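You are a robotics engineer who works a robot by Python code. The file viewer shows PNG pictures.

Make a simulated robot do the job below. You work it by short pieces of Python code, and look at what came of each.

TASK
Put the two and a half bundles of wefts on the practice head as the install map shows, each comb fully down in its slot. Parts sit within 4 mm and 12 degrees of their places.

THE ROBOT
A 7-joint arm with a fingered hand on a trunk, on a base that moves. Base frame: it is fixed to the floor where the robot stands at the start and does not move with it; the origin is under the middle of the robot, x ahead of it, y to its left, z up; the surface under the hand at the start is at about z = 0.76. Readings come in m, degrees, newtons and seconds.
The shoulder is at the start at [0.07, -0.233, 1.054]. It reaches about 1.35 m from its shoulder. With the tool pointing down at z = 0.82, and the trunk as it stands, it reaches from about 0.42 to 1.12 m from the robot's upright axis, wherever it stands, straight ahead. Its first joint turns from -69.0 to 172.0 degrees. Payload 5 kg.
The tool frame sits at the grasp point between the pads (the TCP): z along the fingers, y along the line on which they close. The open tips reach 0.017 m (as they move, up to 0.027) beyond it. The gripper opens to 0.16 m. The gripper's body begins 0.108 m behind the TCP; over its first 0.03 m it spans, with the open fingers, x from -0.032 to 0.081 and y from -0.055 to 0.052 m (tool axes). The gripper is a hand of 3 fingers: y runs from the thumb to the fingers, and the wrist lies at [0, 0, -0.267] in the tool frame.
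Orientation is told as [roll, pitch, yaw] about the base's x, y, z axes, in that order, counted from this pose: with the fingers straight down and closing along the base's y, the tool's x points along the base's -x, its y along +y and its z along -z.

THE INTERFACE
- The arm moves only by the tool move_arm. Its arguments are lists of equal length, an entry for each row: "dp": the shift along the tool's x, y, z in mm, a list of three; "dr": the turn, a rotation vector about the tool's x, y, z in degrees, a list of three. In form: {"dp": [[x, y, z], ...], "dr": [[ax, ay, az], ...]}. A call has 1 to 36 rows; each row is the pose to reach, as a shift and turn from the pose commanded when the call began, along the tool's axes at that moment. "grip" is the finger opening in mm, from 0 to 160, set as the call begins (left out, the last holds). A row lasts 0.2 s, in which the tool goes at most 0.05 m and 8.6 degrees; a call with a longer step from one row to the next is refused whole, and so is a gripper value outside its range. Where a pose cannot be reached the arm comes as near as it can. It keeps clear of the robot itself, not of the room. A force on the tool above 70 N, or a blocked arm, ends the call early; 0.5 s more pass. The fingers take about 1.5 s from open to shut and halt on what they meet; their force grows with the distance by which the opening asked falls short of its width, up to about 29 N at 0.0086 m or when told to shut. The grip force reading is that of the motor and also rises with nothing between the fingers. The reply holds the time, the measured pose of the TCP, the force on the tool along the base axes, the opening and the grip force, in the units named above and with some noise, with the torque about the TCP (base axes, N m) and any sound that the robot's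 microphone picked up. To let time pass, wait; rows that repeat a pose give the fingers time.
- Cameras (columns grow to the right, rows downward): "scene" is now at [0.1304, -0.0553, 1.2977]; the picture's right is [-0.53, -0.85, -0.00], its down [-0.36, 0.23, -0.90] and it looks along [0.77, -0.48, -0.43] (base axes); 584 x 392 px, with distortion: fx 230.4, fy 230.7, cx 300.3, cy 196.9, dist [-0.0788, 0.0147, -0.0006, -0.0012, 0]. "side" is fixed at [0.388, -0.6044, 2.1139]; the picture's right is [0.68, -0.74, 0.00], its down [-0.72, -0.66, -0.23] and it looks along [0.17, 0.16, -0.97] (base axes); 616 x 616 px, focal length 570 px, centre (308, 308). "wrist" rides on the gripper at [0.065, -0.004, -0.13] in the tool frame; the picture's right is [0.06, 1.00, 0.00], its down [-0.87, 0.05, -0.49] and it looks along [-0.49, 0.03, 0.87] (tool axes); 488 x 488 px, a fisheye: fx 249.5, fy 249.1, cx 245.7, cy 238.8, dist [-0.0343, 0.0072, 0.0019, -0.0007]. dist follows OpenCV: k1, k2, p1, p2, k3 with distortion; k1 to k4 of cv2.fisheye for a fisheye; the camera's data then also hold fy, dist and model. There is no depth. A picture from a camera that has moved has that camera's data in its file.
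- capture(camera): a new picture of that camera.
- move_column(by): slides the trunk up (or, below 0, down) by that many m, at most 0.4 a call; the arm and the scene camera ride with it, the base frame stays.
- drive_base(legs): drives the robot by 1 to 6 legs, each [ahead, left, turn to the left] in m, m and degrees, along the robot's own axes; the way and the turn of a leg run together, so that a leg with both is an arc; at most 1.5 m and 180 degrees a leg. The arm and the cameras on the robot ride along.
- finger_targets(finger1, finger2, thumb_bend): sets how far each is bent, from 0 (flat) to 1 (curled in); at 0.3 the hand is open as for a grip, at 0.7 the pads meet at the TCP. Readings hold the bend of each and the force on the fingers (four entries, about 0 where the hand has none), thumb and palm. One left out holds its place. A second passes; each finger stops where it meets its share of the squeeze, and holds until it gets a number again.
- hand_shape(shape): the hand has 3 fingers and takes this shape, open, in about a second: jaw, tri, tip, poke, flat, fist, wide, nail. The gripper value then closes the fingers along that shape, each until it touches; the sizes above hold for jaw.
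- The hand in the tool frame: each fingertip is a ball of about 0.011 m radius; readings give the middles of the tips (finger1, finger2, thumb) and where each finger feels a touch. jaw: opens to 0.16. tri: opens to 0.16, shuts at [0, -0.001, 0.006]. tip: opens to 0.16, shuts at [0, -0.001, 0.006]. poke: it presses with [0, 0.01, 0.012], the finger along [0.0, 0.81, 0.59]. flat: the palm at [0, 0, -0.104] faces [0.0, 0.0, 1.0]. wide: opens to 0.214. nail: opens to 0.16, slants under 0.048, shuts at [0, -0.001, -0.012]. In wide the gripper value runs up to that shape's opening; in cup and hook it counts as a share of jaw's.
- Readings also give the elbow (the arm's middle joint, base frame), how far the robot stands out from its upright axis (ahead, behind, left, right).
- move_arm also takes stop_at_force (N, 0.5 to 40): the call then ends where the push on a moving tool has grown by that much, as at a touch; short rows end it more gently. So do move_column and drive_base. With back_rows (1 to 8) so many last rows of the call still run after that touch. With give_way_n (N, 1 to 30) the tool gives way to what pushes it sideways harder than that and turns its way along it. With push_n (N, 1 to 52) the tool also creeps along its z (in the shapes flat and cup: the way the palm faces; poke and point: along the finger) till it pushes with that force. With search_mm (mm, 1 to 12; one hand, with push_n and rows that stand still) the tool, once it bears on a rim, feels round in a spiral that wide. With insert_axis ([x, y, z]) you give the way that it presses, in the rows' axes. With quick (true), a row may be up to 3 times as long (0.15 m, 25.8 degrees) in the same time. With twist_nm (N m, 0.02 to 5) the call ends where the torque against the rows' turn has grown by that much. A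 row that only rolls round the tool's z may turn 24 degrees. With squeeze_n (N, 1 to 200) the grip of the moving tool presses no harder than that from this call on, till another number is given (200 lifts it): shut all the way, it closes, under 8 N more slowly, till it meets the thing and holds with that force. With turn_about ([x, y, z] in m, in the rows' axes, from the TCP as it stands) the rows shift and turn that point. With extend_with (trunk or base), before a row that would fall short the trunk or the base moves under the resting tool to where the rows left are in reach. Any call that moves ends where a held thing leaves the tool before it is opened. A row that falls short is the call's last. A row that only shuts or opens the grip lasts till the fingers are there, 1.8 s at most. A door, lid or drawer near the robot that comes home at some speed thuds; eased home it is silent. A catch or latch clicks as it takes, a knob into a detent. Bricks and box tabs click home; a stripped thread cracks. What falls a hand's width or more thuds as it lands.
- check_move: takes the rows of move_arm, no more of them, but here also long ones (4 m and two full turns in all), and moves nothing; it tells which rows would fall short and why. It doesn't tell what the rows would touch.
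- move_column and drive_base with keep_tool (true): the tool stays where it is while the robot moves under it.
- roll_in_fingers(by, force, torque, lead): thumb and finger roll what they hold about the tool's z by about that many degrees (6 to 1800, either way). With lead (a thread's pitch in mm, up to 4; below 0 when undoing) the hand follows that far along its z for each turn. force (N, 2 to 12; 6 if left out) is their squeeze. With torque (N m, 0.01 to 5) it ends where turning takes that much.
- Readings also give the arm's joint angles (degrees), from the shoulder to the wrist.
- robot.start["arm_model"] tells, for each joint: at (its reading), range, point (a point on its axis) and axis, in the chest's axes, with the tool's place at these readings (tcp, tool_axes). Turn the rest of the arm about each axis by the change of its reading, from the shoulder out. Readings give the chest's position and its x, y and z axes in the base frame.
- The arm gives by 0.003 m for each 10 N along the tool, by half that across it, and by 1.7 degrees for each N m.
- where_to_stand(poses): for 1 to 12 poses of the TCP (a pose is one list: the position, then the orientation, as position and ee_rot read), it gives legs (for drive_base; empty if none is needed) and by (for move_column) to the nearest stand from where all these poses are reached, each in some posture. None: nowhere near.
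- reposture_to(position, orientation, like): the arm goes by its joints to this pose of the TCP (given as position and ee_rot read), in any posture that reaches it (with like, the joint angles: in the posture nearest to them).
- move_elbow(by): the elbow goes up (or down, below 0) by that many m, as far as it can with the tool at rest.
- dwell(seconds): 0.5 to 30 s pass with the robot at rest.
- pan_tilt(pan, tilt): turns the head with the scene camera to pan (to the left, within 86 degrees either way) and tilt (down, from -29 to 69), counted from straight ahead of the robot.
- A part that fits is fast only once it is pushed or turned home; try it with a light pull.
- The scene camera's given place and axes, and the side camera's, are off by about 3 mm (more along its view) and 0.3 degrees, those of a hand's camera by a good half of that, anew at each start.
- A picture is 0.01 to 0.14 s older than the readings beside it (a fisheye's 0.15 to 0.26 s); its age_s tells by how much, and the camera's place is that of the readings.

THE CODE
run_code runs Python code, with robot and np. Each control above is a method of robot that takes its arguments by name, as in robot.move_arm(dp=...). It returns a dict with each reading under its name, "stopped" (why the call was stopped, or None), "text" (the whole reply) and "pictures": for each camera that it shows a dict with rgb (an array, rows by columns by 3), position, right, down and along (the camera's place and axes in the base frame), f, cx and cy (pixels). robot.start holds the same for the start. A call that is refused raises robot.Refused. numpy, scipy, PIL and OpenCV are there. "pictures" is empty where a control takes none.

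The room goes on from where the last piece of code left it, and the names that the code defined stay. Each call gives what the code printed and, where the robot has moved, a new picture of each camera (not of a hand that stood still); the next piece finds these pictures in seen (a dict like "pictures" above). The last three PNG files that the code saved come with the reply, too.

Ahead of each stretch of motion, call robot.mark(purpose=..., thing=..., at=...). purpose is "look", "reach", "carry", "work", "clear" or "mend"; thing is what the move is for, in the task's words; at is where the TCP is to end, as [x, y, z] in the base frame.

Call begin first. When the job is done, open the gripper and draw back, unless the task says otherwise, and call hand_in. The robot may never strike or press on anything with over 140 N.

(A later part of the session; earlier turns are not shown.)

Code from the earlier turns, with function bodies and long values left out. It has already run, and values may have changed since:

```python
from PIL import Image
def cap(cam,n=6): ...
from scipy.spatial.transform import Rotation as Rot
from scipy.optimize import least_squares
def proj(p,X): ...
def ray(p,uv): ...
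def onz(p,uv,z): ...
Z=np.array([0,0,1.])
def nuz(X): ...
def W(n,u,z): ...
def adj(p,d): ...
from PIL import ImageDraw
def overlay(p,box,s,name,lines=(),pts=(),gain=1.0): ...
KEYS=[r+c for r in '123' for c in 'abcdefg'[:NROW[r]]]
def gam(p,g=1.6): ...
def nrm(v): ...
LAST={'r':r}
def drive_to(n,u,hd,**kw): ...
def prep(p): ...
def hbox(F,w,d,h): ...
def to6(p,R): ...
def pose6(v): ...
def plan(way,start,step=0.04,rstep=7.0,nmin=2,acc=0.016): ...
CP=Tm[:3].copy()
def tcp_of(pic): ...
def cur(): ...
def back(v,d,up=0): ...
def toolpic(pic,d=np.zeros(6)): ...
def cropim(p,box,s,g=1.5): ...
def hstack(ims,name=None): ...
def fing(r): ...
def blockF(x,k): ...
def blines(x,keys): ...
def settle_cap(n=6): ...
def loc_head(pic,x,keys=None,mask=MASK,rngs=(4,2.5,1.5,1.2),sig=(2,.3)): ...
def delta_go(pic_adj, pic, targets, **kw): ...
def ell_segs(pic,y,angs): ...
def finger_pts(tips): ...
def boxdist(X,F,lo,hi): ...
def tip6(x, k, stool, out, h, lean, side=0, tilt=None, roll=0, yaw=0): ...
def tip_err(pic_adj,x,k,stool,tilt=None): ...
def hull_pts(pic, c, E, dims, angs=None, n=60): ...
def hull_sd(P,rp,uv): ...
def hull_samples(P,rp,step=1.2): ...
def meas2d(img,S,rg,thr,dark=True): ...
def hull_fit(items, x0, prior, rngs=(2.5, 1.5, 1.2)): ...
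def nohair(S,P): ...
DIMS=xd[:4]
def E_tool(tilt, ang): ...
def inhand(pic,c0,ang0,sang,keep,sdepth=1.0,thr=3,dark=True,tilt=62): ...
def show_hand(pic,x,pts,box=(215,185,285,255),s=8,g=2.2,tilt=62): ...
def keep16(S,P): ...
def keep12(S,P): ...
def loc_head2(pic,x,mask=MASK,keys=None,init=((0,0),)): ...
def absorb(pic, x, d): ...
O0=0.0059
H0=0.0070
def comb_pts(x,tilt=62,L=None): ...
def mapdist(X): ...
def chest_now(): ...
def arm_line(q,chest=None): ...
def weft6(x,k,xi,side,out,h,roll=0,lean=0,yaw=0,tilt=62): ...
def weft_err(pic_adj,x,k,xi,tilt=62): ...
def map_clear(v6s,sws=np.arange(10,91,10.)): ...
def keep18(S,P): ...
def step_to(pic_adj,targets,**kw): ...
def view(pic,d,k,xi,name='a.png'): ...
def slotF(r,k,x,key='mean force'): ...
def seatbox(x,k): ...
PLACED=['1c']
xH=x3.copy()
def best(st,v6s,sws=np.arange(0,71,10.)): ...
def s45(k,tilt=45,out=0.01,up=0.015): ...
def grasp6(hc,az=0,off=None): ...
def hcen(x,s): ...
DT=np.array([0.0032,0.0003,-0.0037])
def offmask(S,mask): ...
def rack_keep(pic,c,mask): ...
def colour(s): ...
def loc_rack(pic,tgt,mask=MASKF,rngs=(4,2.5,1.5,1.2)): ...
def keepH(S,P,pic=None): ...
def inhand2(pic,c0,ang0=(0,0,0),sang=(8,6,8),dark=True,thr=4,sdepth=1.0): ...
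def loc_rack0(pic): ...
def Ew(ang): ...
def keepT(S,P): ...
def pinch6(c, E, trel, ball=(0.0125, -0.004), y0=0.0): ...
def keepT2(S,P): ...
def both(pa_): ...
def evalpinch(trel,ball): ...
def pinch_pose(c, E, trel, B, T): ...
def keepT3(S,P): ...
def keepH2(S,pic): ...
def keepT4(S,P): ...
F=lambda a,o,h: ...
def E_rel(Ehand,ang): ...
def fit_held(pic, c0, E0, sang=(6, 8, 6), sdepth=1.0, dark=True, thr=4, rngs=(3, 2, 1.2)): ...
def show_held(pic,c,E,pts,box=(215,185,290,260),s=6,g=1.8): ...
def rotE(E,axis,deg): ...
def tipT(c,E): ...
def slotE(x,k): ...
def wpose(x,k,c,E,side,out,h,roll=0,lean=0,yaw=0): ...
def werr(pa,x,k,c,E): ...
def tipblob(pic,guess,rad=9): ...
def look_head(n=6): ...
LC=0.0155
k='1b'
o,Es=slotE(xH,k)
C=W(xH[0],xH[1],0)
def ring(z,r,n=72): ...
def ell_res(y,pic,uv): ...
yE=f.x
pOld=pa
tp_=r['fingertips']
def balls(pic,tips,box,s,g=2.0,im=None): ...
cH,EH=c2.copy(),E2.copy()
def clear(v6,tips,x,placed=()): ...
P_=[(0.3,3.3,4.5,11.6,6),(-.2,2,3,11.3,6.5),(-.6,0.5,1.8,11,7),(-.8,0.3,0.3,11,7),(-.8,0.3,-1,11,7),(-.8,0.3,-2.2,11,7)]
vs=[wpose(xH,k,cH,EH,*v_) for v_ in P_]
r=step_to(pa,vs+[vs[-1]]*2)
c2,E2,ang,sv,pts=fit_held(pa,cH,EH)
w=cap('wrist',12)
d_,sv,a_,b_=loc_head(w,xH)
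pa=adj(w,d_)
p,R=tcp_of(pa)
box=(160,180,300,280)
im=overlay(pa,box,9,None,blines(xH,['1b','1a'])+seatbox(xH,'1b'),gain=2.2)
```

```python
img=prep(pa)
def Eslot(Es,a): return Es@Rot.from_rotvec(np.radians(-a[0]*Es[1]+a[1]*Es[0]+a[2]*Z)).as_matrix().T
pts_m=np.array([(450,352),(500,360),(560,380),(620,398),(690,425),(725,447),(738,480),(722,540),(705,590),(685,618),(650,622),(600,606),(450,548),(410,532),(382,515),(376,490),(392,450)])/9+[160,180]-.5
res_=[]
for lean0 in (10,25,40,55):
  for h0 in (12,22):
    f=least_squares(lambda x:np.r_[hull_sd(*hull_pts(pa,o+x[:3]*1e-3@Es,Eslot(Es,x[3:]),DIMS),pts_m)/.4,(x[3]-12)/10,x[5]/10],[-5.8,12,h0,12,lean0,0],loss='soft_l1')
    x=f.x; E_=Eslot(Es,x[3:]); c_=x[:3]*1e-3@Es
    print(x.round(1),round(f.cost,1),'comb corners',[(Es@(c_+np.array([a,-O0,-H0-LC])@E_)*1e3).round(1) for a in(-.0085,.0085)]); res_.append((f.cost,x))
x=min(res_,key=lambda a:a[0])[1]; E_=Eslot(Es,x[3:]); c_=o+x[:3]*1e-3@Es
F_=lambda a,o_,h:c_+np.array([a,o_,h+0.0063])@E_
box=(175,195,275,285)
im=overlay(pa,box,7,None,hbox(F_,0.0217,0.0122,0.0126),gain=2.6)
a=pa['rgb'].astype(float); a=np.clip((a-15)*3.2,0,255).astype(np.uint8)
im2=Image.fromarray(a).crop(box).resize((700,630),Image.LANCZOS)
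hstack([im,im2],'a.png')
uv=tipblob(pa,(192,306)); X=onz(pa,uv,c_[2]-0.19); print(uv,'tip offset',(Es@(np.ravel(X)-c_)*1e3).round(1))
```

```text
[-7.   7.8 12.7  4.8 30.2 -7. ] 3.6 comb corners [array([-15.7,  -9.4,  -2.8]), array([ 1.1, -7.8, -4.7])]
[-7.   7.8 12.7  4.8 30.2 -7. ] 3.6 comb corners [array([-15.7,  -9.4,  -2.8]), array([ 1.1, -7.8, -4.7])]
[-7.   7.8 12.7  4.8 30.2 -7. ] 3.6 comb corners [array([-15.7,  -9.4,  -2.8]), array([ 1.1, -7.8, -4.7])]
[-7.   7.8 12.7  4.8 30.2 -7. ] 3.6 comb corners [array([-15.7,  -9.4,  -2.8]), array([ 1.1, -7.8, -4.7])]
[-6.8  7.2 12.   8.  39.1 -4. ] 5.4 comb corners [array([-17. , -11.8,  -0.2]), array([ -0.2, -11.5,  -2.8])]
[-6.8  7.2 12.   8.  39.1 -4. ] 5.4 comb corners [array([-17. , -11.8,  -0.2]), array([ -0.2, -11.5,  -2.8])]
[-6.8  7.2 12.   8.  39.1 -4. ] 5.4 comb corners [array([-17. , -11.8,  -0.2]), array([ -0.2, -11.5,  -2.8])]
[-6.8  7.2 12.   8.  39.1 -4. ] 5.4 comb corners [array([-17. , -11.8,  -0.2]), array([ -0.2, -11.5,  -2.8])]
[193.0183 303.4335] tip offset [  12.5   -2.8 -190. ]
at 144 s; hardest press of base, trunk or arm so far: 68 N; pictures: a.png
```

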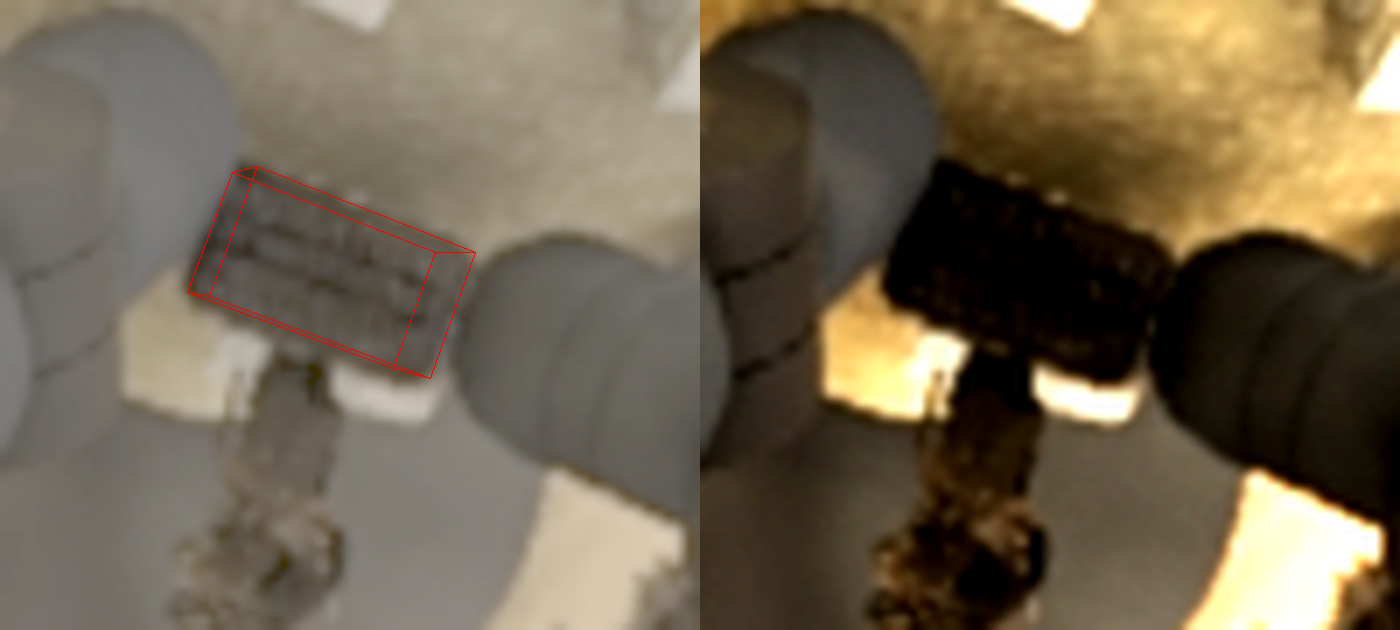

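```python
def keepX(S,P):
    uv=S[:,:2]
    return (np.hypot(uv[:,0]-190.7,uv[:,1]-214.3)>20.5)&(np.hypot(uv[:,0]-255.7,uv[:,1]-244.3)>18)&(np.hypot(uv[:,0]-217.5,uv[:,1]-248)>6.5)
for x0 in ([-7,7.8,12.7,4.8,30,-7],[-6,11,18,0,25,-10],[-5,14,23,0,30,-10],[-6,11,18,-5,15,-10]):
    x,f,Ms=hull_fit([(img,lambda x:hull_pts(pa,o+x[:3]*1e-3@Es,Eslot(Es,x[3:]),DIMS),keepX,3,True)],x0,lambda x:np.r_[x[3]/15,x[5]/15,(x[4]-25)/15],rngs=(3,2,1.2))
    E_=Eslot(Es,x[3:]); c_=x[:3]*1e-3@Es
    print(x.round(1),np.std(f.fun).round(2),len(Ms[0]),np.sqrt(np.diag(np.linalg.inv(f.jac.T@f.jac))).round(1),[(Es@(c_+np.array([a,-O0,-H0-LC])@E_)*1e3).round(1) for a in(-.0085,.0085)])
print('cam',(Es@(pa['position']-o)*1e3).round(1))
for uv,t in zip([(255.7,244.3),(190.7,214.3)],r['fingertips'][1:]):
    D=np.linalg.norm(np.array(t)+DT-CP); print((Es@(pa['position']+np.ravel(ray(pa,uv))*D-o)*1e3).round(1))
im=cropim(pa,box,8,2.4); d=ImageDraw.Draw(im)
for q in (Ms[0]+.5-box[:2])*8: d.ellipse([q[0]-1,q[1]-1,q[0]+1,q[1]+1],fill=(0,255,0))
sd=cap('side',8); hstack([im,cropim(sd,(390,460,460,540),9,2.0)],'a.png')
```

```text
[ -8.3  12.2  18.5 -11.   27.9 -11.8] 0.83 57 [0.2 0.5 0.8 1.4 0.9 0.6] [array([-10.4,  -4.9,   0.7]), array([ 5.9, -0.8,  2.9])]
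[ -8.3  12.3  18.6 -10.9  27.7 -11.7] 0.78 55 [0.2 0.5 0.9 1.4 1.  0.6] [array([-10.5,  -4.8,   0.7]), array([ 5.9, -0.7,  3. ])]
[ -1.6  -1.1  -2.8  -3.5   5.5 -10.5] 0.63 48 [0.5 1.1 1.7 2.9 3.4 1.6] [array([ -7.3, -10.4, -25. ]), array([  9.3,  -7.3, -24.1])]
[ -8.3  12.1  18.3 -10.7  27.6 -11.7] 0.86 57 [0.2 0.5 0.7 1.3 0.9 0.5] [array([-10.5,  -4.9,   0.4]), array([ 5.8, -0.9,  2.6])]
cam [-37.1  93.9 147.4]
[13.  16.6 23. ]
[-29.9   8.1  26.2]
at 144 s; hardest press of base, trunk or arm so far: 68 N; pictures: a.png
```

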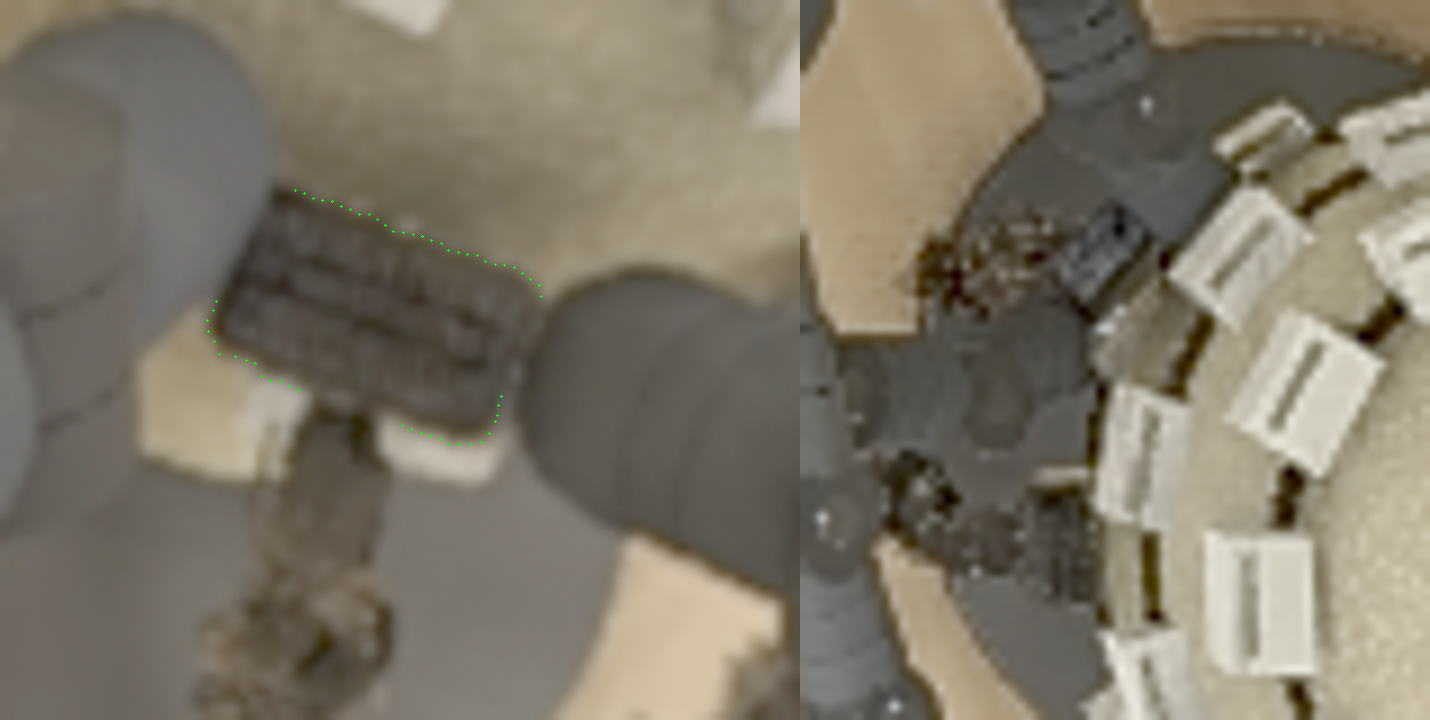

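```python
xTip=np.array([-8.3,12.2,18.5,-11,27.8,-11.8])
robot.mark(purpose='mend',thing='black weft slipping in the pinch',at=[float(v) for v in cur()[0]])
r=robot.finger_targets(finger2=0.76); LAST['r']=r
print({k_:r.get(k_) for k_ in ('wrist_force','touch','finger forces','fingertips','bend','stopped')})
pa=look_head(8); p,R=tcp_of(pa)
for t in r['fingertips'][1:]: print((Es@(p+R@(np.array(t)+DT)-o)*1e3).round(1))
box=(165,190,285,290)
balls(pa,r['fingertips'],box,7,2.3).save('a.png')
```

```text
{'wrist_force': [0.1, -0.4, 0.2], 'touch': [None, [-0.0123, -0.0092, 0.0041], [-0.0056, -0.0343, 0.008]], 'finger forces': [0.0, 0.6, 0.0, 0.0, 0.6, 0.1], 'fingertips': [[0.0149, 0.1157, -0.0069], [-0.0151, -0.0017, -0.0017], [-0.0005, -0.0424, 0.0117]], 'bend': [0.1, 0.76, 0.63], 'stopped': None}
[ 3.  22.8 25.2]
[-37.8   4.3  18.8]
at 146 s; hardest press of base, trunk or arm so far: 68 N; pictures: scene, wrist, side, a.png
```

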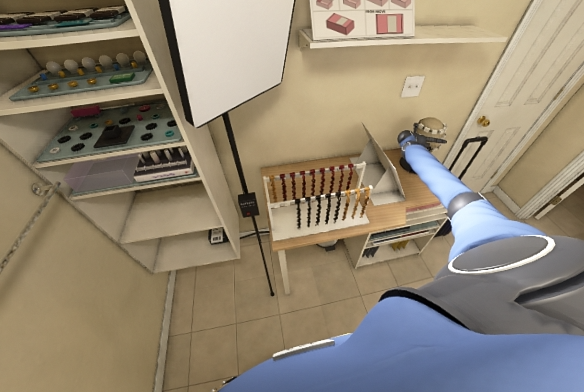

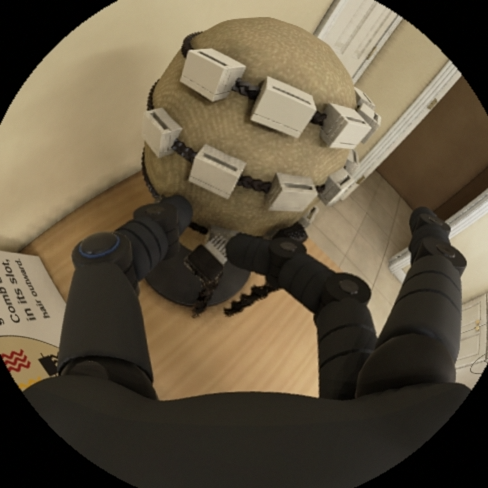

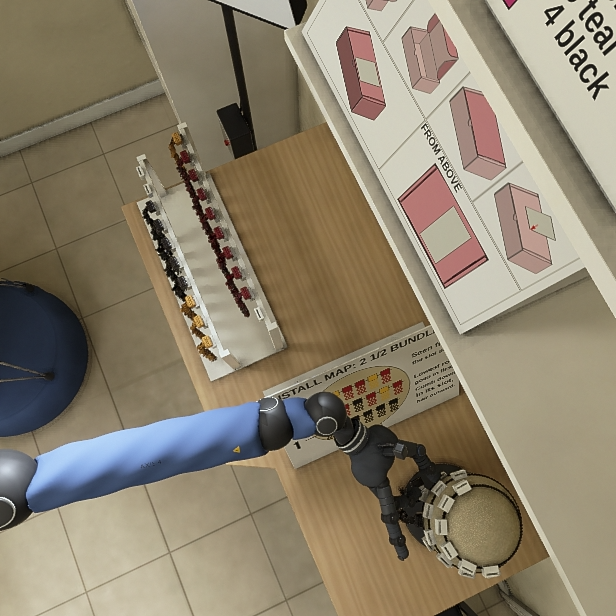

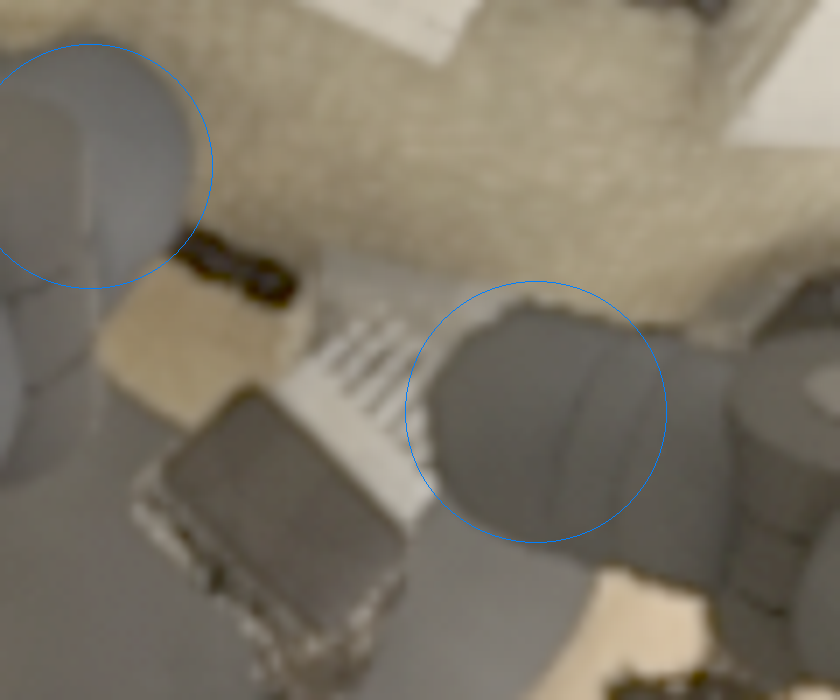

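```python
w=cap('wrist',16); d_,sv,a_,b_=loc_head(w,xH); pa=adj(w,d_); print(d_.round(2),sv,a_,b_); img=prep(pa)
sd=cap('side',12); sc=cap('scene',12)
box=(160,205,270,330)
hstack([overlay(pa,box,6,None,blines(xH,['1b']),gain=2.2),cropim(sd,(385,460,465,545),8.8,2.0)],'a.png')
cropim(sc,(385,110,455,190),8,1.8).save('b.png')
```

```text
[-4.22  0.08 -0.2   0.1   0.03  0.43] 0.6212203812328271 59 65
at 146 s; hardest press of base, trunk or arm so far: 68 N; pictures: a.png, b.png
```

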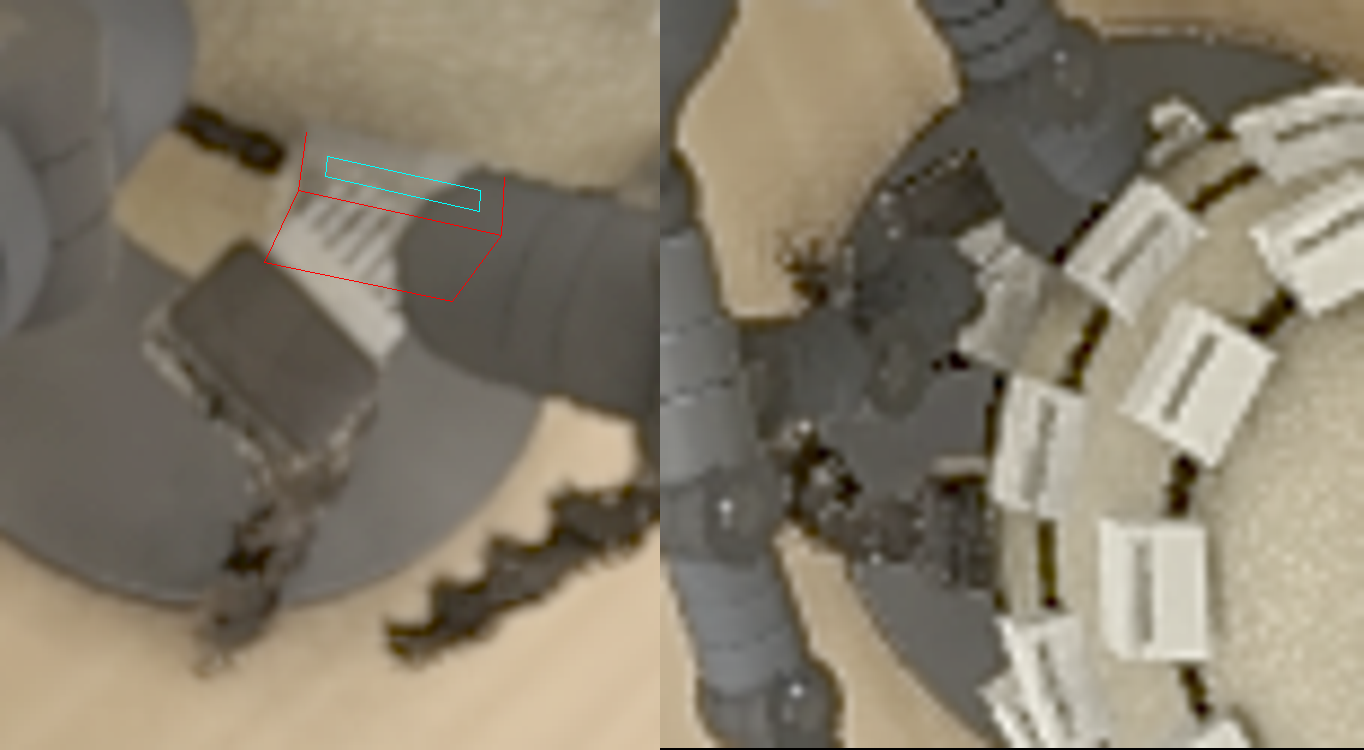

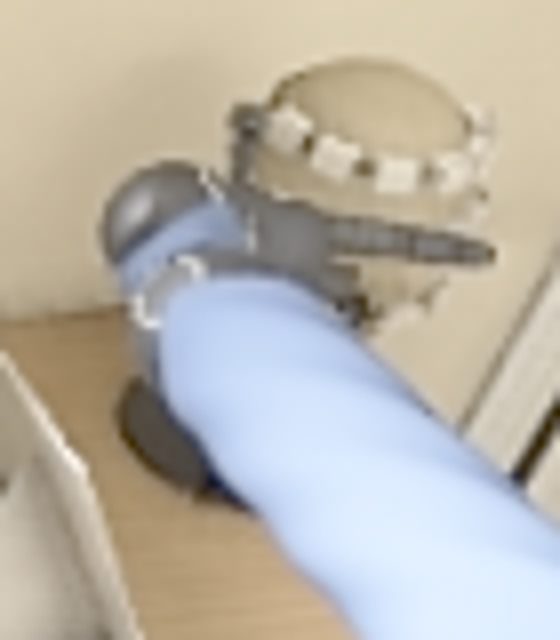

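```python
box=(180,220,235,290)
a=gam(pa,2.0); im=Image.fromarray(a).crop(box).resize((55*13,70*13),Image.LANCZOS); d=ImageDraw.Draw(im)
for u_ in range(180,235,5): d.line([((u_+.5-180)*13,0),((u_+.5-180)*13,8)],fill=(255,0,0)); d.text(((u_+.5-180)*13+2,8),str(u_),fill=(255,0,0))
for v_ in range(220,290,5): d.line([(0,(v_+.5-220)*13),(8,(v_+.5-220)*13)],fill=(255,0,0)); d.text((10,(v_+.5-220)*13-5),str(v_),fill=(255,0,0))
im2=overlay(sd,(400,465,460,541),12,None,blines(xH,['1b','2b','2c','3b','2a'])+seatbox(xH,'1c'),gain=2.0)
hstack([im,im2],'a.png')
```

```text
at 146 s; hardest press of base, trunk or arm so far: 68 N; pictures: a.png
```

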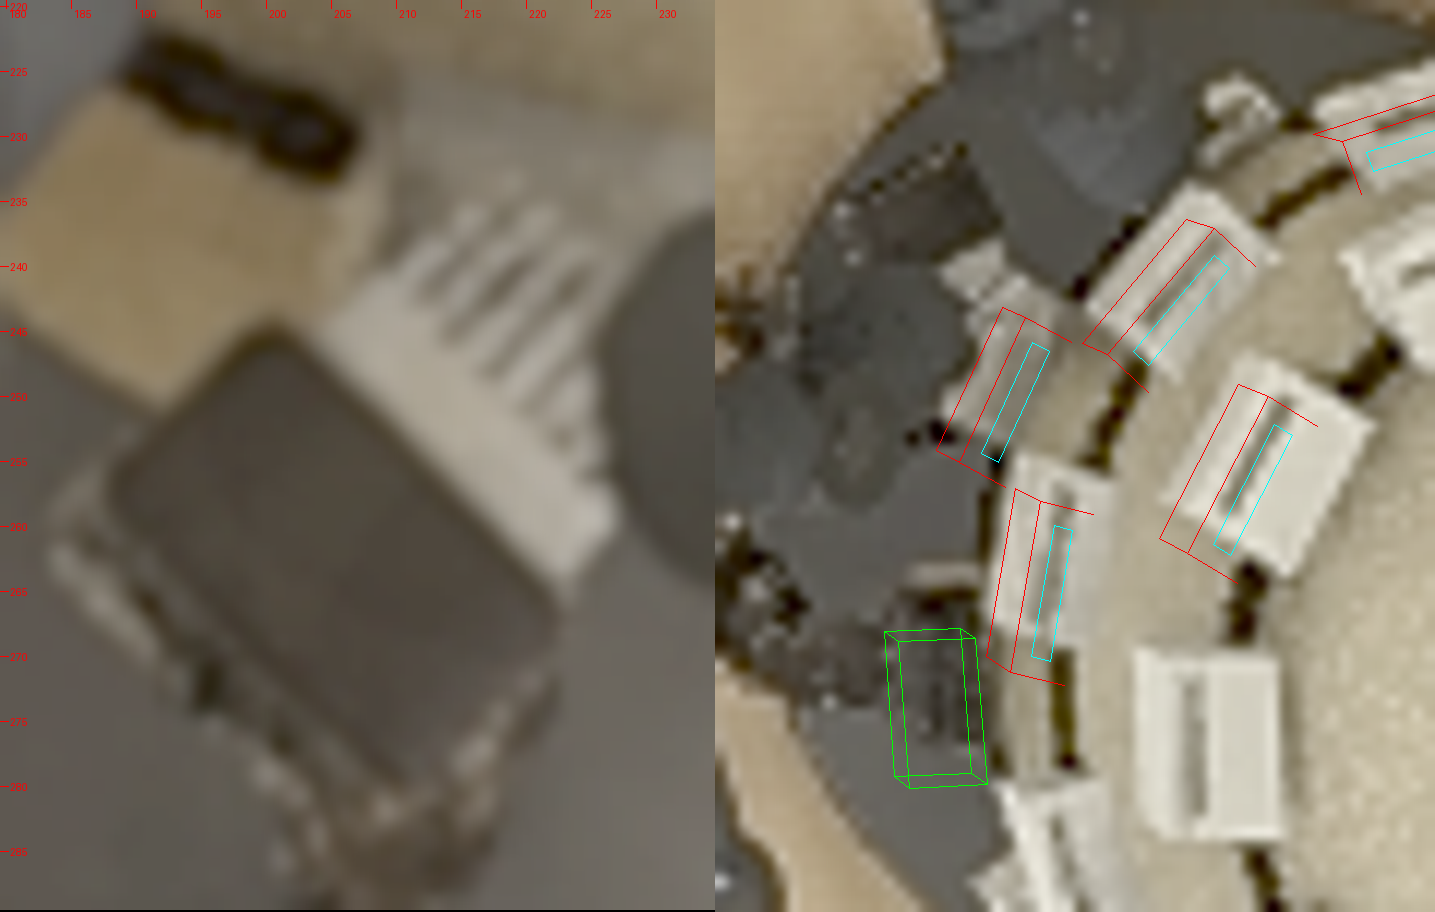

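```python
uvs=np.array([(200,243.3),(223.5,266.5),(210.5,281),(186.5,257.3),(222,235.5)])
def mdl(x):
    E_=Rot.from_rotvec(x[3:6]).as_matrix().T@Es; c_=o+x[:3]*1e-3@Es; hh=x[7]/2; w2=x[6]/2
    return c_,E_,c_+np.array([(-w2,-6.5,-hh),(w2,-6.5,-hh),(w2,-6.5,hh),(-w2,-6.5,hh),(-1.5,-6.3,-hh-x[8])])*1e-3@E_
def rs(x):
    c_,E_,P=mdl(x); r1=(proj(pa,P)-uvs)/0.5
    t=nrm(proj(pa,P[4]+E_[0]*1e-3)[0]-proj(pa,P[4])[0]); r1[4]=[r1[4]@[-t[1],t[0]],r1[4]@t/5]
    return np.r_[r1.ravel(),(proj(sd,P[:4].mean(0))[0]-[417.2,485.2])/0.7,(x[6]-22.3)/.5,(x[7]-13)/.7,(x[8]-15)/1]
for l0 in (60,90,110):
    R0=Rot.from_rotvec(np.radians(-30*Z))*Rot.from_rotvec(np.radians(l0*Es[0]))
    f=least_squares(rs,np.r_[-12,22,0,R0.as_rotvec(),22.3,13,15]); c_,E_,P=mdl(f.x)
    print(f.x[:3].round(1),f.x[6:].round(1),round(f.cost,1),'axes',(E_@Es.T).round(2).tolist(),'comb',[(Es@(c_+np.array([a,-O0,-h_])@E_-o)*1e3).round(1) for a,h_ in[(-.0085,.007),(.0085,.007),(-.0085,.0215),(.0085,.0215)]])
print(nuz(c_)); X=onz(pa,(194,316),0.76); print('hair tip if on table',(Es@(np.ravel(X)-c_)*1e3).round(1))
```

```text
[-13.6  21.9  -6.5] [22.3 13.2 15. ] 2.6 axes [[0.84, 0.49, -0.24], [-0.09, -0.32, -0.94], [-0.54, 0.81, -0.23]] comb [array([-16.4,  14. ,   2.7]), array([-2.2, 22.3, -1.4]), array([-8.6,  2.2,  6. ]), array([ 5.6, 10.5,  1.9])]
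[-10.8  21.1  -6.3] [22.5 13.  14.2] 3.1 axes [[0.79, 0.61, 0.04], [0.36, -0.41, -0.84], [-0.5, 0.68, -0.54]] comb [array([-16.2,  13.6,   2.1]), array([-2.8, 24. ,  2.7]), array([-8.9,  3.7,  9.9]), array([ 4.5, 14.2, 10.6])]
[-10.8  21.1  -6.3] [22.5 13.  14.2] 3.1 axes [[0.79, 0.61, 0.04], [0.36, -0.41, -0.84], [-0.5, 0.68, -0.54]] comb [array([-16.2,  13.6,   2.1]), array([-2.8, 24. ,  2.7]), array([-8.9,  3.7,  9.9]), array([ 4.5, 14.2, 10.6])]
[0.7521 0.5672 0.9543]
hair tip if on table [  22.9   -4.4 -194.3]
at 146 s; hardest press of base, trunk or arm so far: 68 N; pictures: none, as the robot has not moved
```

```python
pLie=pa; sdLie=sd
def orth(E):
    u_,s_,vt=np.linalg.svd(E); return u_@vt
EL=orth(np.array([[0.83,0.52,-0.17],[0.03,-0.35,-0.93],[-0.53,0.77,-0.33]]))@Es; cL=o+np.array([-12.3,20.8,-8])*1e-3@Es
def tipsAt(yf,yt): 
    return [[0.0149,0.1157,-0.0069],[-0.015,yf,0.006+0.33*(yf-0.011)-2.2*(yf-0.011)**2],[0,yt,0.0037+0.3*(-yt-0.012)-1.5*(yt+0.012)**2]]
def pinch2(c,E,trel,T,B,yf=0.0195,yt=-0.0195):
    # thumb / finger2 ball centres T,B (header frame, mm): hand pose whose tips (at yt,yf) lie on that line, thumb at T
    tp=np.array(tipsAt(yf,yt)); f,t=tp[1],tp[2]; R=E.T@E_tool(trel,[0,0,0]); a=nrm(R@(f-t)); b=nrm((np.array(B)-np.array(T))@E); ax=np.cross(a,b)
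    R=Rot.from_rotvec(nrm(ax)*np.arcsin(np.linalg.norm(ax))).as_matrix()@R
    return to6(c+np.array(T)*1e-3@E-R@(t+DT),R)
vs=[]
for trel in (-90,-80,-70,-60,-50):
    v=pinch2(cL,EL,trel,(-22.5,3,3.5),(20,3,0.5),0.0215,-0.0195); vs.append(v); p,R=pose6(v); cam=p+R@CP
    print(trel,v.round(3),clear(v,tipsAt(0.026,-0.0195),xH,PLACED),'cam r,z',np.linalg.norm((cam-C)[:2]).round(3),cam[2].round(3))
map_clear(vs); print(to6(*tcp_of(pa)).round(3))
```

```text
-90 [  0.757   0.567   0.954 -70.232  20.81   -8.172]  40.3 h1c  |  16.3 1b   |   2.3 1a   cam r,z 0.093 1.099
-80 [  0.757   0.566   0.955 -74.424  30.742 -11.183]  44.4 h1c  |  16.3 1b   |   2.3 1a   cam r,z 0.119 1.099
-70 [  0.757   0.565   0.955 -76.91   40.723 -12.432]  50.2 h1c  |  16.3 1b   |   2.3 1a   cam r,z 0.144 1.095
-60 [  0.757   0.565   0.955 -78.724  50.711 -12.927]  57.2 h1c  |  16.4 1b   |   2.3 1a   cam r,z 0.167 1.086
-50 [  0.757   0.564   0.955 -80.233  60.69  -13.005]  63.9 h1c  |  16.6 1b   |   2.3 1a   cam r,z 0.189 1.073
[  0.757   0.567   0.954 -70.232  20.81   -8.172] map [0.21 0.21 0.21 0.2  0.2  0.2  0.19 0.19 0.19] m [-50. -50. -50. -50. -50. -50. -50. -50. -50.]
[  0.757   0.566   0.955 -74.424  30.742 -11.183] map [0.18 0.19 0.2  0.2  0.19 0.19 0.19 0.19 0.19] m [-50. -50. -50. -50. -50. -50. -50. -50. -50.]
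[  0.757   0.565   0.955 -76.91   40.723 -12.432] map [0.14 0.14 0.15 0.16 0.16 0.16 0.16 0.16 0.16] m [-50. -50. -50. -50. -50. -50. -50. -50. -50.]
[  0.757   0.565   0.955 -78.724  50.711 -12.927] map [0.1  0.1  0.1  0.1  0.11 0.12 0.12 0.12 0.12] m [-50. -50. -50. -50. -50. -50. -50. -50. -50.]
[  0.757   0.564   0.955 -80.233  60.69  -13.005] map [0.07 0.06 0.06 0.06 0.06 0.06 0.07 0.07 0.07] m [-50. -50. -50. -50. -50. -50. -50. -50. -50.]
[  0.747   0.582   0.994 -61.244  61.971 -19.824]
at 146 s; hardest press of base, trunk or arm so far: 68 N; pictures: none, as the robot has not moved
```

```python
vP=pinch2(cL,EL,-65,(-22.5,3,3.5),(20,3,0.5),0.0215,-0.0195)
v1b=wpose(xH,'1b',cH,EH,0,0,-15,2); v1a=wpose(xH,'1a',cH,EH,0,0,-15,2); vnow=to6(*tcp_of(pa))
print(vP.round(3),v1b.round(3),v1a.round(3))
tests=[vP,back(vP,0.04),vnow,v1b,v1a,[0.66,0.50,1.06,-45,85,-10],[0.48,-0.18,0.983,0,50,0]]
for st in [(-0.283,-0.312,-10.3),(-0.2,-0.32,-10),(-0.15,-0.35,-10),(-0.1,-0.35,-10),(-0.1,-0.42,-10),(-0.05,-0.42,-10),(0.0,-0.48,-10),(-0.1,-0.42,-25),(0,-0.45,-25)]:
    print(st,best(st+(1.525,),tests))
```

```text
[  0.757   0.565   0.955 -77.871  45.717 -12.745] [  0.756   0.584   0.976 -66.756  57.073 -31.346] [  0.802   0.566   0.976 -96.756  57.073 -31.346]
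(-0.283, -0.312, -10.3) [-50.  15.  27.  18. -50.  46.  18.]
(-0.2, -0.32, -10) [ 23.  28.  41.  35. -50.  47.  14.]
(-0.15, -0.35, -10) [29. 29. 41. 40.  5. 46. 10.]
(-0.1, -0.35, -10) [32. 27. 37. 37. 11. 42.  6.]
(-0.1, -0.42, -10) [30. 34. 42. 39.  8. 44.  5.]
(-0.05, -0.42, -10) [35. 32. 40. 39. 17. 40.  2.]
(0.0, -0.48, -10) [35. 31. 41. 40. 19. 37.  1.]
(-0.1, -0.42, -25) [ 24.  29.  40.  34. -50.  49.  10.]
(0, -0.45, -25) [36. 33. 40. 38. 15. 46.  3.]
at 146 s; hardest press of base, trunk or arm so far: 68 N; pictures: none, as the robot has not moved
```

```python
v0=to6(*tcp_of(pa)); v1=v0.copy(); v1[:3]+=nuz((np.array([0,0.014,0.007])@Es)); v1[3:]=v0[3:]+[-2,-2,1]
vS=back(vP,0.045)
for v in plan([v1,vS],v0,0.02): print(clear(v,r['fingertips'],xH,PLACED),[round(float(np.linalg.norm(pose6(v)[0]+pose6(v)[1]@(np.array(t)+DT)-cL)*1e3)) for t in r['fingertips'][1:]])
robot.mark(purpose='mend',thing='black weft lying on block 1b',at=[float(x) for x in W(*vP[:3])])
r=delta_go(pa,None,[v1,vS],step=0.02)
r=robot.finger_targets(finger2=0.62,thumb_bend=0.655); LAST['r']=r; fing(r); print(r['bend'])
pa=look_head(10)
F_=lambda a,o_,h:cL+np.array([a,o_,h+0.0063])@EL
uv=proj(pa,cL)[0].astype(int); box=(uv[0]-50,uv[1]-50,uv[0]+50,uv[1]+50)
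sd=cap('side',12)
hstack([overlay(pa,box,6,None,hbox(F_,0.0217,0.0122,0.0126)+blines(xH,['1b']),gain=2.2),cropim(sd,(395,462,455,522),10,2.0)],'a.png')
```

```text
53.5 2d   |  18.4 2c   |   7.8 head [40, 41]
 63.5 2d   |  29.2 2b   |  17.2 2b   [47, 45]
 69.3 2d   |  37.6 2b   |  25.3 2b   [50, 51]
 75.2 2d   |  45.1 2b   |  32.6 2b   [52, 55]
 77.5 2c   |  51.3 2b   |  34.8 1a   [53, 59]
 78.3 2c   |  52.8 1b   |  34.8 1a   [54, 60]
t 148.4 nuz [0.7543 0.5325 0.9894] F [0.2, 0.8, -0.5] w 0.1474 ff 0.1 q [40.0, 42.6, -10.9, 42.3, 14.8, -70.8, 138.2] stop None
    {'finger forces': [0.0, 0.0, 0.1, 0.0, 0.0, 0.0], 'fingertips': [[0.0149, 0.1157, -0.0069], [-0.0153, 0.0181, 0.0043], [0.0007, -0.0238, 0.0061]]}
[0.1, 0.67, 0.65]
at 150 s; hardest press of base, trunk or arm so far: 68 N; pictures: scene, wrist, side, a.png
```

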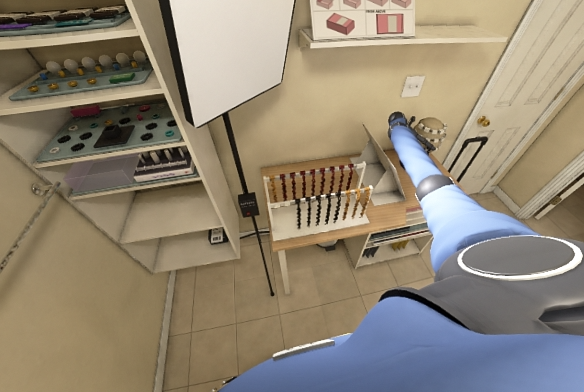

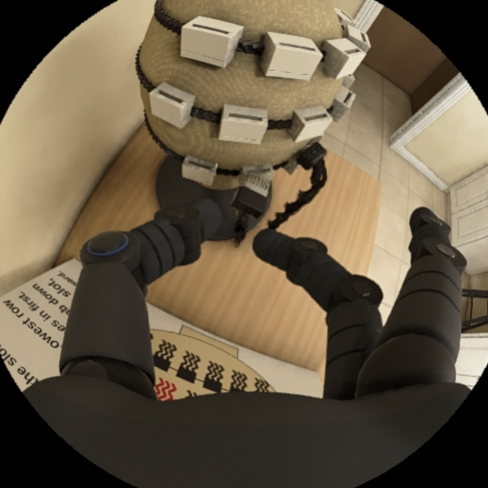

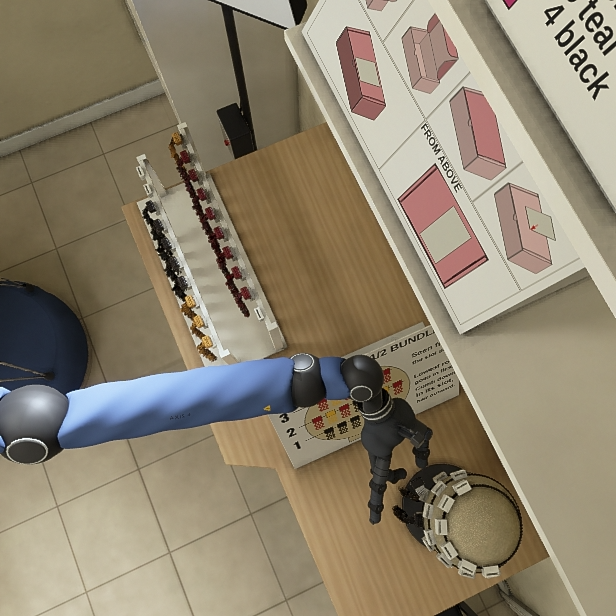

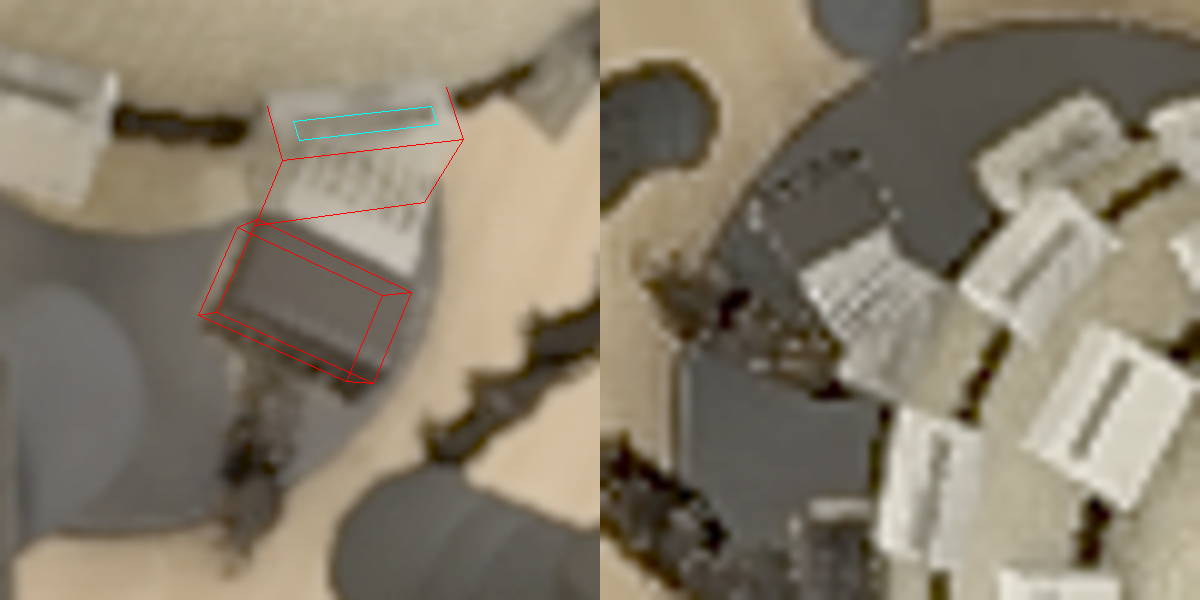

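```python
pLie2=pa; print(box)
bx=(228,170,278,222)
im=Image.fromarray(gam(pa,2.0)).crop(bx).resize((50*14,52*14),Image.LANCZOS); d=ImageDraw.Draw(im)
for u_ in range(230,278,5): d.line([((u_+.5-bx[0])*14,0),((u_+.5-bx[0])*14,8)],fill=(255,0,0)); d.text(((u_+.5-bx[0])*14+2,8),str(u_),fill=(255,0,0))
for v_ in range(170,222,5): d.line([(0,(v_+.5-bx[1])*14),(8,(v_+.5-bx[1])*14)],fill=(255,0,0)); d.text((10,(v_+.5-bx[1])*14-5),str(v_),fill=(255,0,0))
hstack([im,cropim(sd,(385,455,470,545),8,1.8)],'a.png')
```

```text
(np.int64(198), np.int64(151), np.int64(298), np.int64(251))
at 150 s; hardest press of base, trunk or arm so far: 68 N; pictures: a.png
```

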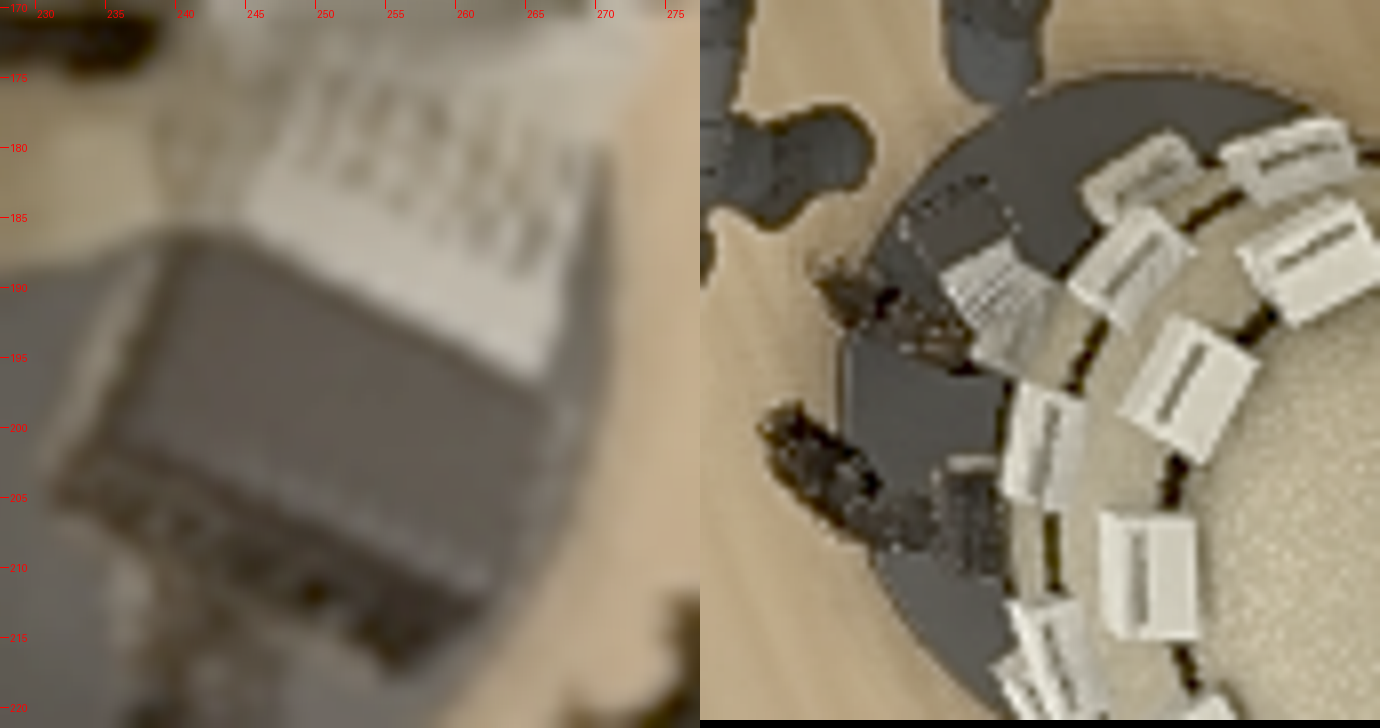

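```python
uv2=np.array([(240.5,184.8),(268.5,198),(262.5,212.5),(234,200.3),(244,186.5),(266.3,196.5),(230.5,205),(256,218)])
uv1=np.array([(200,243.3),(223.5,266.5),(210.5,281),(186.5,257.3),(203,246),(222.7,265)])
def mdl(x):
    E_=Rot.from_rotvec(x[3:6]).as_matrix().T@EL; c_=o+x[:3]*1e-3@Es; hh=x[7]/2; w2=x[6]/2; cw=x[8]/2
    return c_,E_,c_+np.array([(-w2,-6.5,-hh),(w2,-6.5,-hh),(w2,-6.5,hh),(-w2,-6.5,hh),(-cw,-6.3,-hh),(cw,-6.3,-hh),(-w2,6.5,hh),(w2,6.5,hh)])*1e-3@E_
def rs(x):
    c_,E_,P=mdl(x)
    return np.r_[((proj(pLie,P[:6])-uv1)/0.5).ravel(),((proj(pLie2,P)-uv2)/np.array([.5]*6+[1]*2)[:,None]).ravel(),((proj(sd,P[4:6])-[[423.45,487.05],[414.95,492.05]])/0.7).ravel(),(x[6]-22.3)/1,(x[7]-13)/1]
f=least_squares(rs,np.r_[-12,21,-8,0,0,0,22.3,13,17]); c_,E_,P=mdl(f.x)
print(f.x[:3].round(1),f.x[6:].round(1),round(f.cost,1),'axes',(E_@Es.T).round(2).tolist(),'comb',[(Es@(c_+np.array([a,-O0,-h_])@E_-o)*1e3).round(1) for a,h_ in[(-.0085,.007),(.0085,.007),(-.0085,.0215),(.0085,.0215)]]); print(f.fun.round(1))
cL,EL=c_,E_
for trel in (-70,-60,-50):
  for T,B in [((-22.5,3,3.5),(20,3,0.5)),((-22.5,3,2),(20,3,1))]:
    v=pinch2(cL,EL,trel,T,B,0.0215,-0.0195); print(trel,v.round(3),clear(v,tipsAt(0.026,-0.0195),xH,PLACED))
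```

```text
[-12.4  22.4  -6.2] [22.4 13.3 18.3] 47.6 axes [[0.82, 0.56, -0.08], [0.02, -0.16, -0.99], [-0.57, 0.81, -0.14]] comb [array([-15.5,  12.9,   1.3]), array([-1.5, 22.5, -0. ]), array([-7.2,  1.2,  3.4]), array([ 6.7, 10.8,  2. ])]
[ 2.  -1.   2.9 -0.9  2.6 -2.1  1.4 -2.7  0.2 -2.  -0.  -2.   0.5  2.1 -1.2  1.4 -1.8  3.9 -0.5  2.7 -1.6  1.2 -1.8  2.2  0.3  0.6  0.9 -0.5 -1.7 -0.  -1.5
 -0.7  0.1  0.3]
-70 [  0.756   0.565   0.956 -84.557  29.643 -19.916]  48.6 h1c  |  19.8 1b   |   3.6 1a  
-70 [  0.756   0.565   0.956 -86.515  29.177 -19.139]  51.7 h1c  |  20.5 1b   |   2.7 1a  
-60 [  0.756   0.564   0.957 -84.712  39.714 -19.268]  55.1 h1c  |  19.8 1b   |   3.6 1a  
-60 [  0.756   0.564   0.957 -86.884  39.179 -18.674]  58.0 h1c  |  20.5 1b   |   2.7 1a  
-50 [  0.756   0.563   0.957 -84.99   49.768 -18.691]  61.9 h1c  |  19.9 1b   |   3.6 1a  
-50 [  0.756   0.563   0.957 -87.298  49.174 -18.202]  64.4 h1c  |  20.6 1b   |   2.7 1a
at 150 s; hardest press of base, trunk or arm so far: 68 N; pictures: none, as the robot has not moved
```

```python
vP=pinch2(cL,EL,-55,(-22.5,2,3),(20,2,0.5),0.0215,-0.0195); print(vP.round(3),best((-0.08,-0.38,-10,1.525),[vP,v1b,v1a]))
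robot.mark(purpose='mend',thing='black weft lying on block 1b',at=[float(x) for x in W(*vP[:3])])
r=drive_to(-0.08,-0.38,-10,keep_tool=True); fing(r)
print('map',mapdist(arm_line(r['joint angles'])).min(),'elbow',nuz(np.array(r['elbow'])))
pa=look_head(10)
F_=lambda a,o_,h:cL+np.array([a,o_,h+0.0063])@EL
uv=proj(pa,cL)[0].astype(int); box=(uv[0]-40,uv[1]-40,uv[0]+40,uv[1]+40)
overlay(pa,box,7,'a.png',hbox(F_,0.0217,0.0122,0.0126)+blines(xH,['1b']),gain=2.2)
```

```text
[  0.756   0.563   0.958 -85.4    44.603 -18.841] [29. 38. 15.]
t 154.6 nuz [0.7539 0.5338 0.9889] F [0.5, 0.3, -0.1] w 0.1234 ff 0.0 q [5.6, 45.2, 17.5, 74.7, 12.1, -78.8, 135.2] stop None
stand [-0.079 -0.374 -9.8    1.524]
    {'finger forces': [0.1, 0.0, 0.0, 0.0, 0.0, 0.0], 'fingertips': [[0.0149, 0.1157, -0.0069], [-0.0156, 0.0268, 0.0063], [0.0007, -0.0215, 0.0045]]}
map 0.12354810568454405 elbow [0.2071 0.2114 1.1433]
at 155 s; hardest press of base, trunk or arm so far: 68 N; pictures: scene, wrist, side, a.png
```

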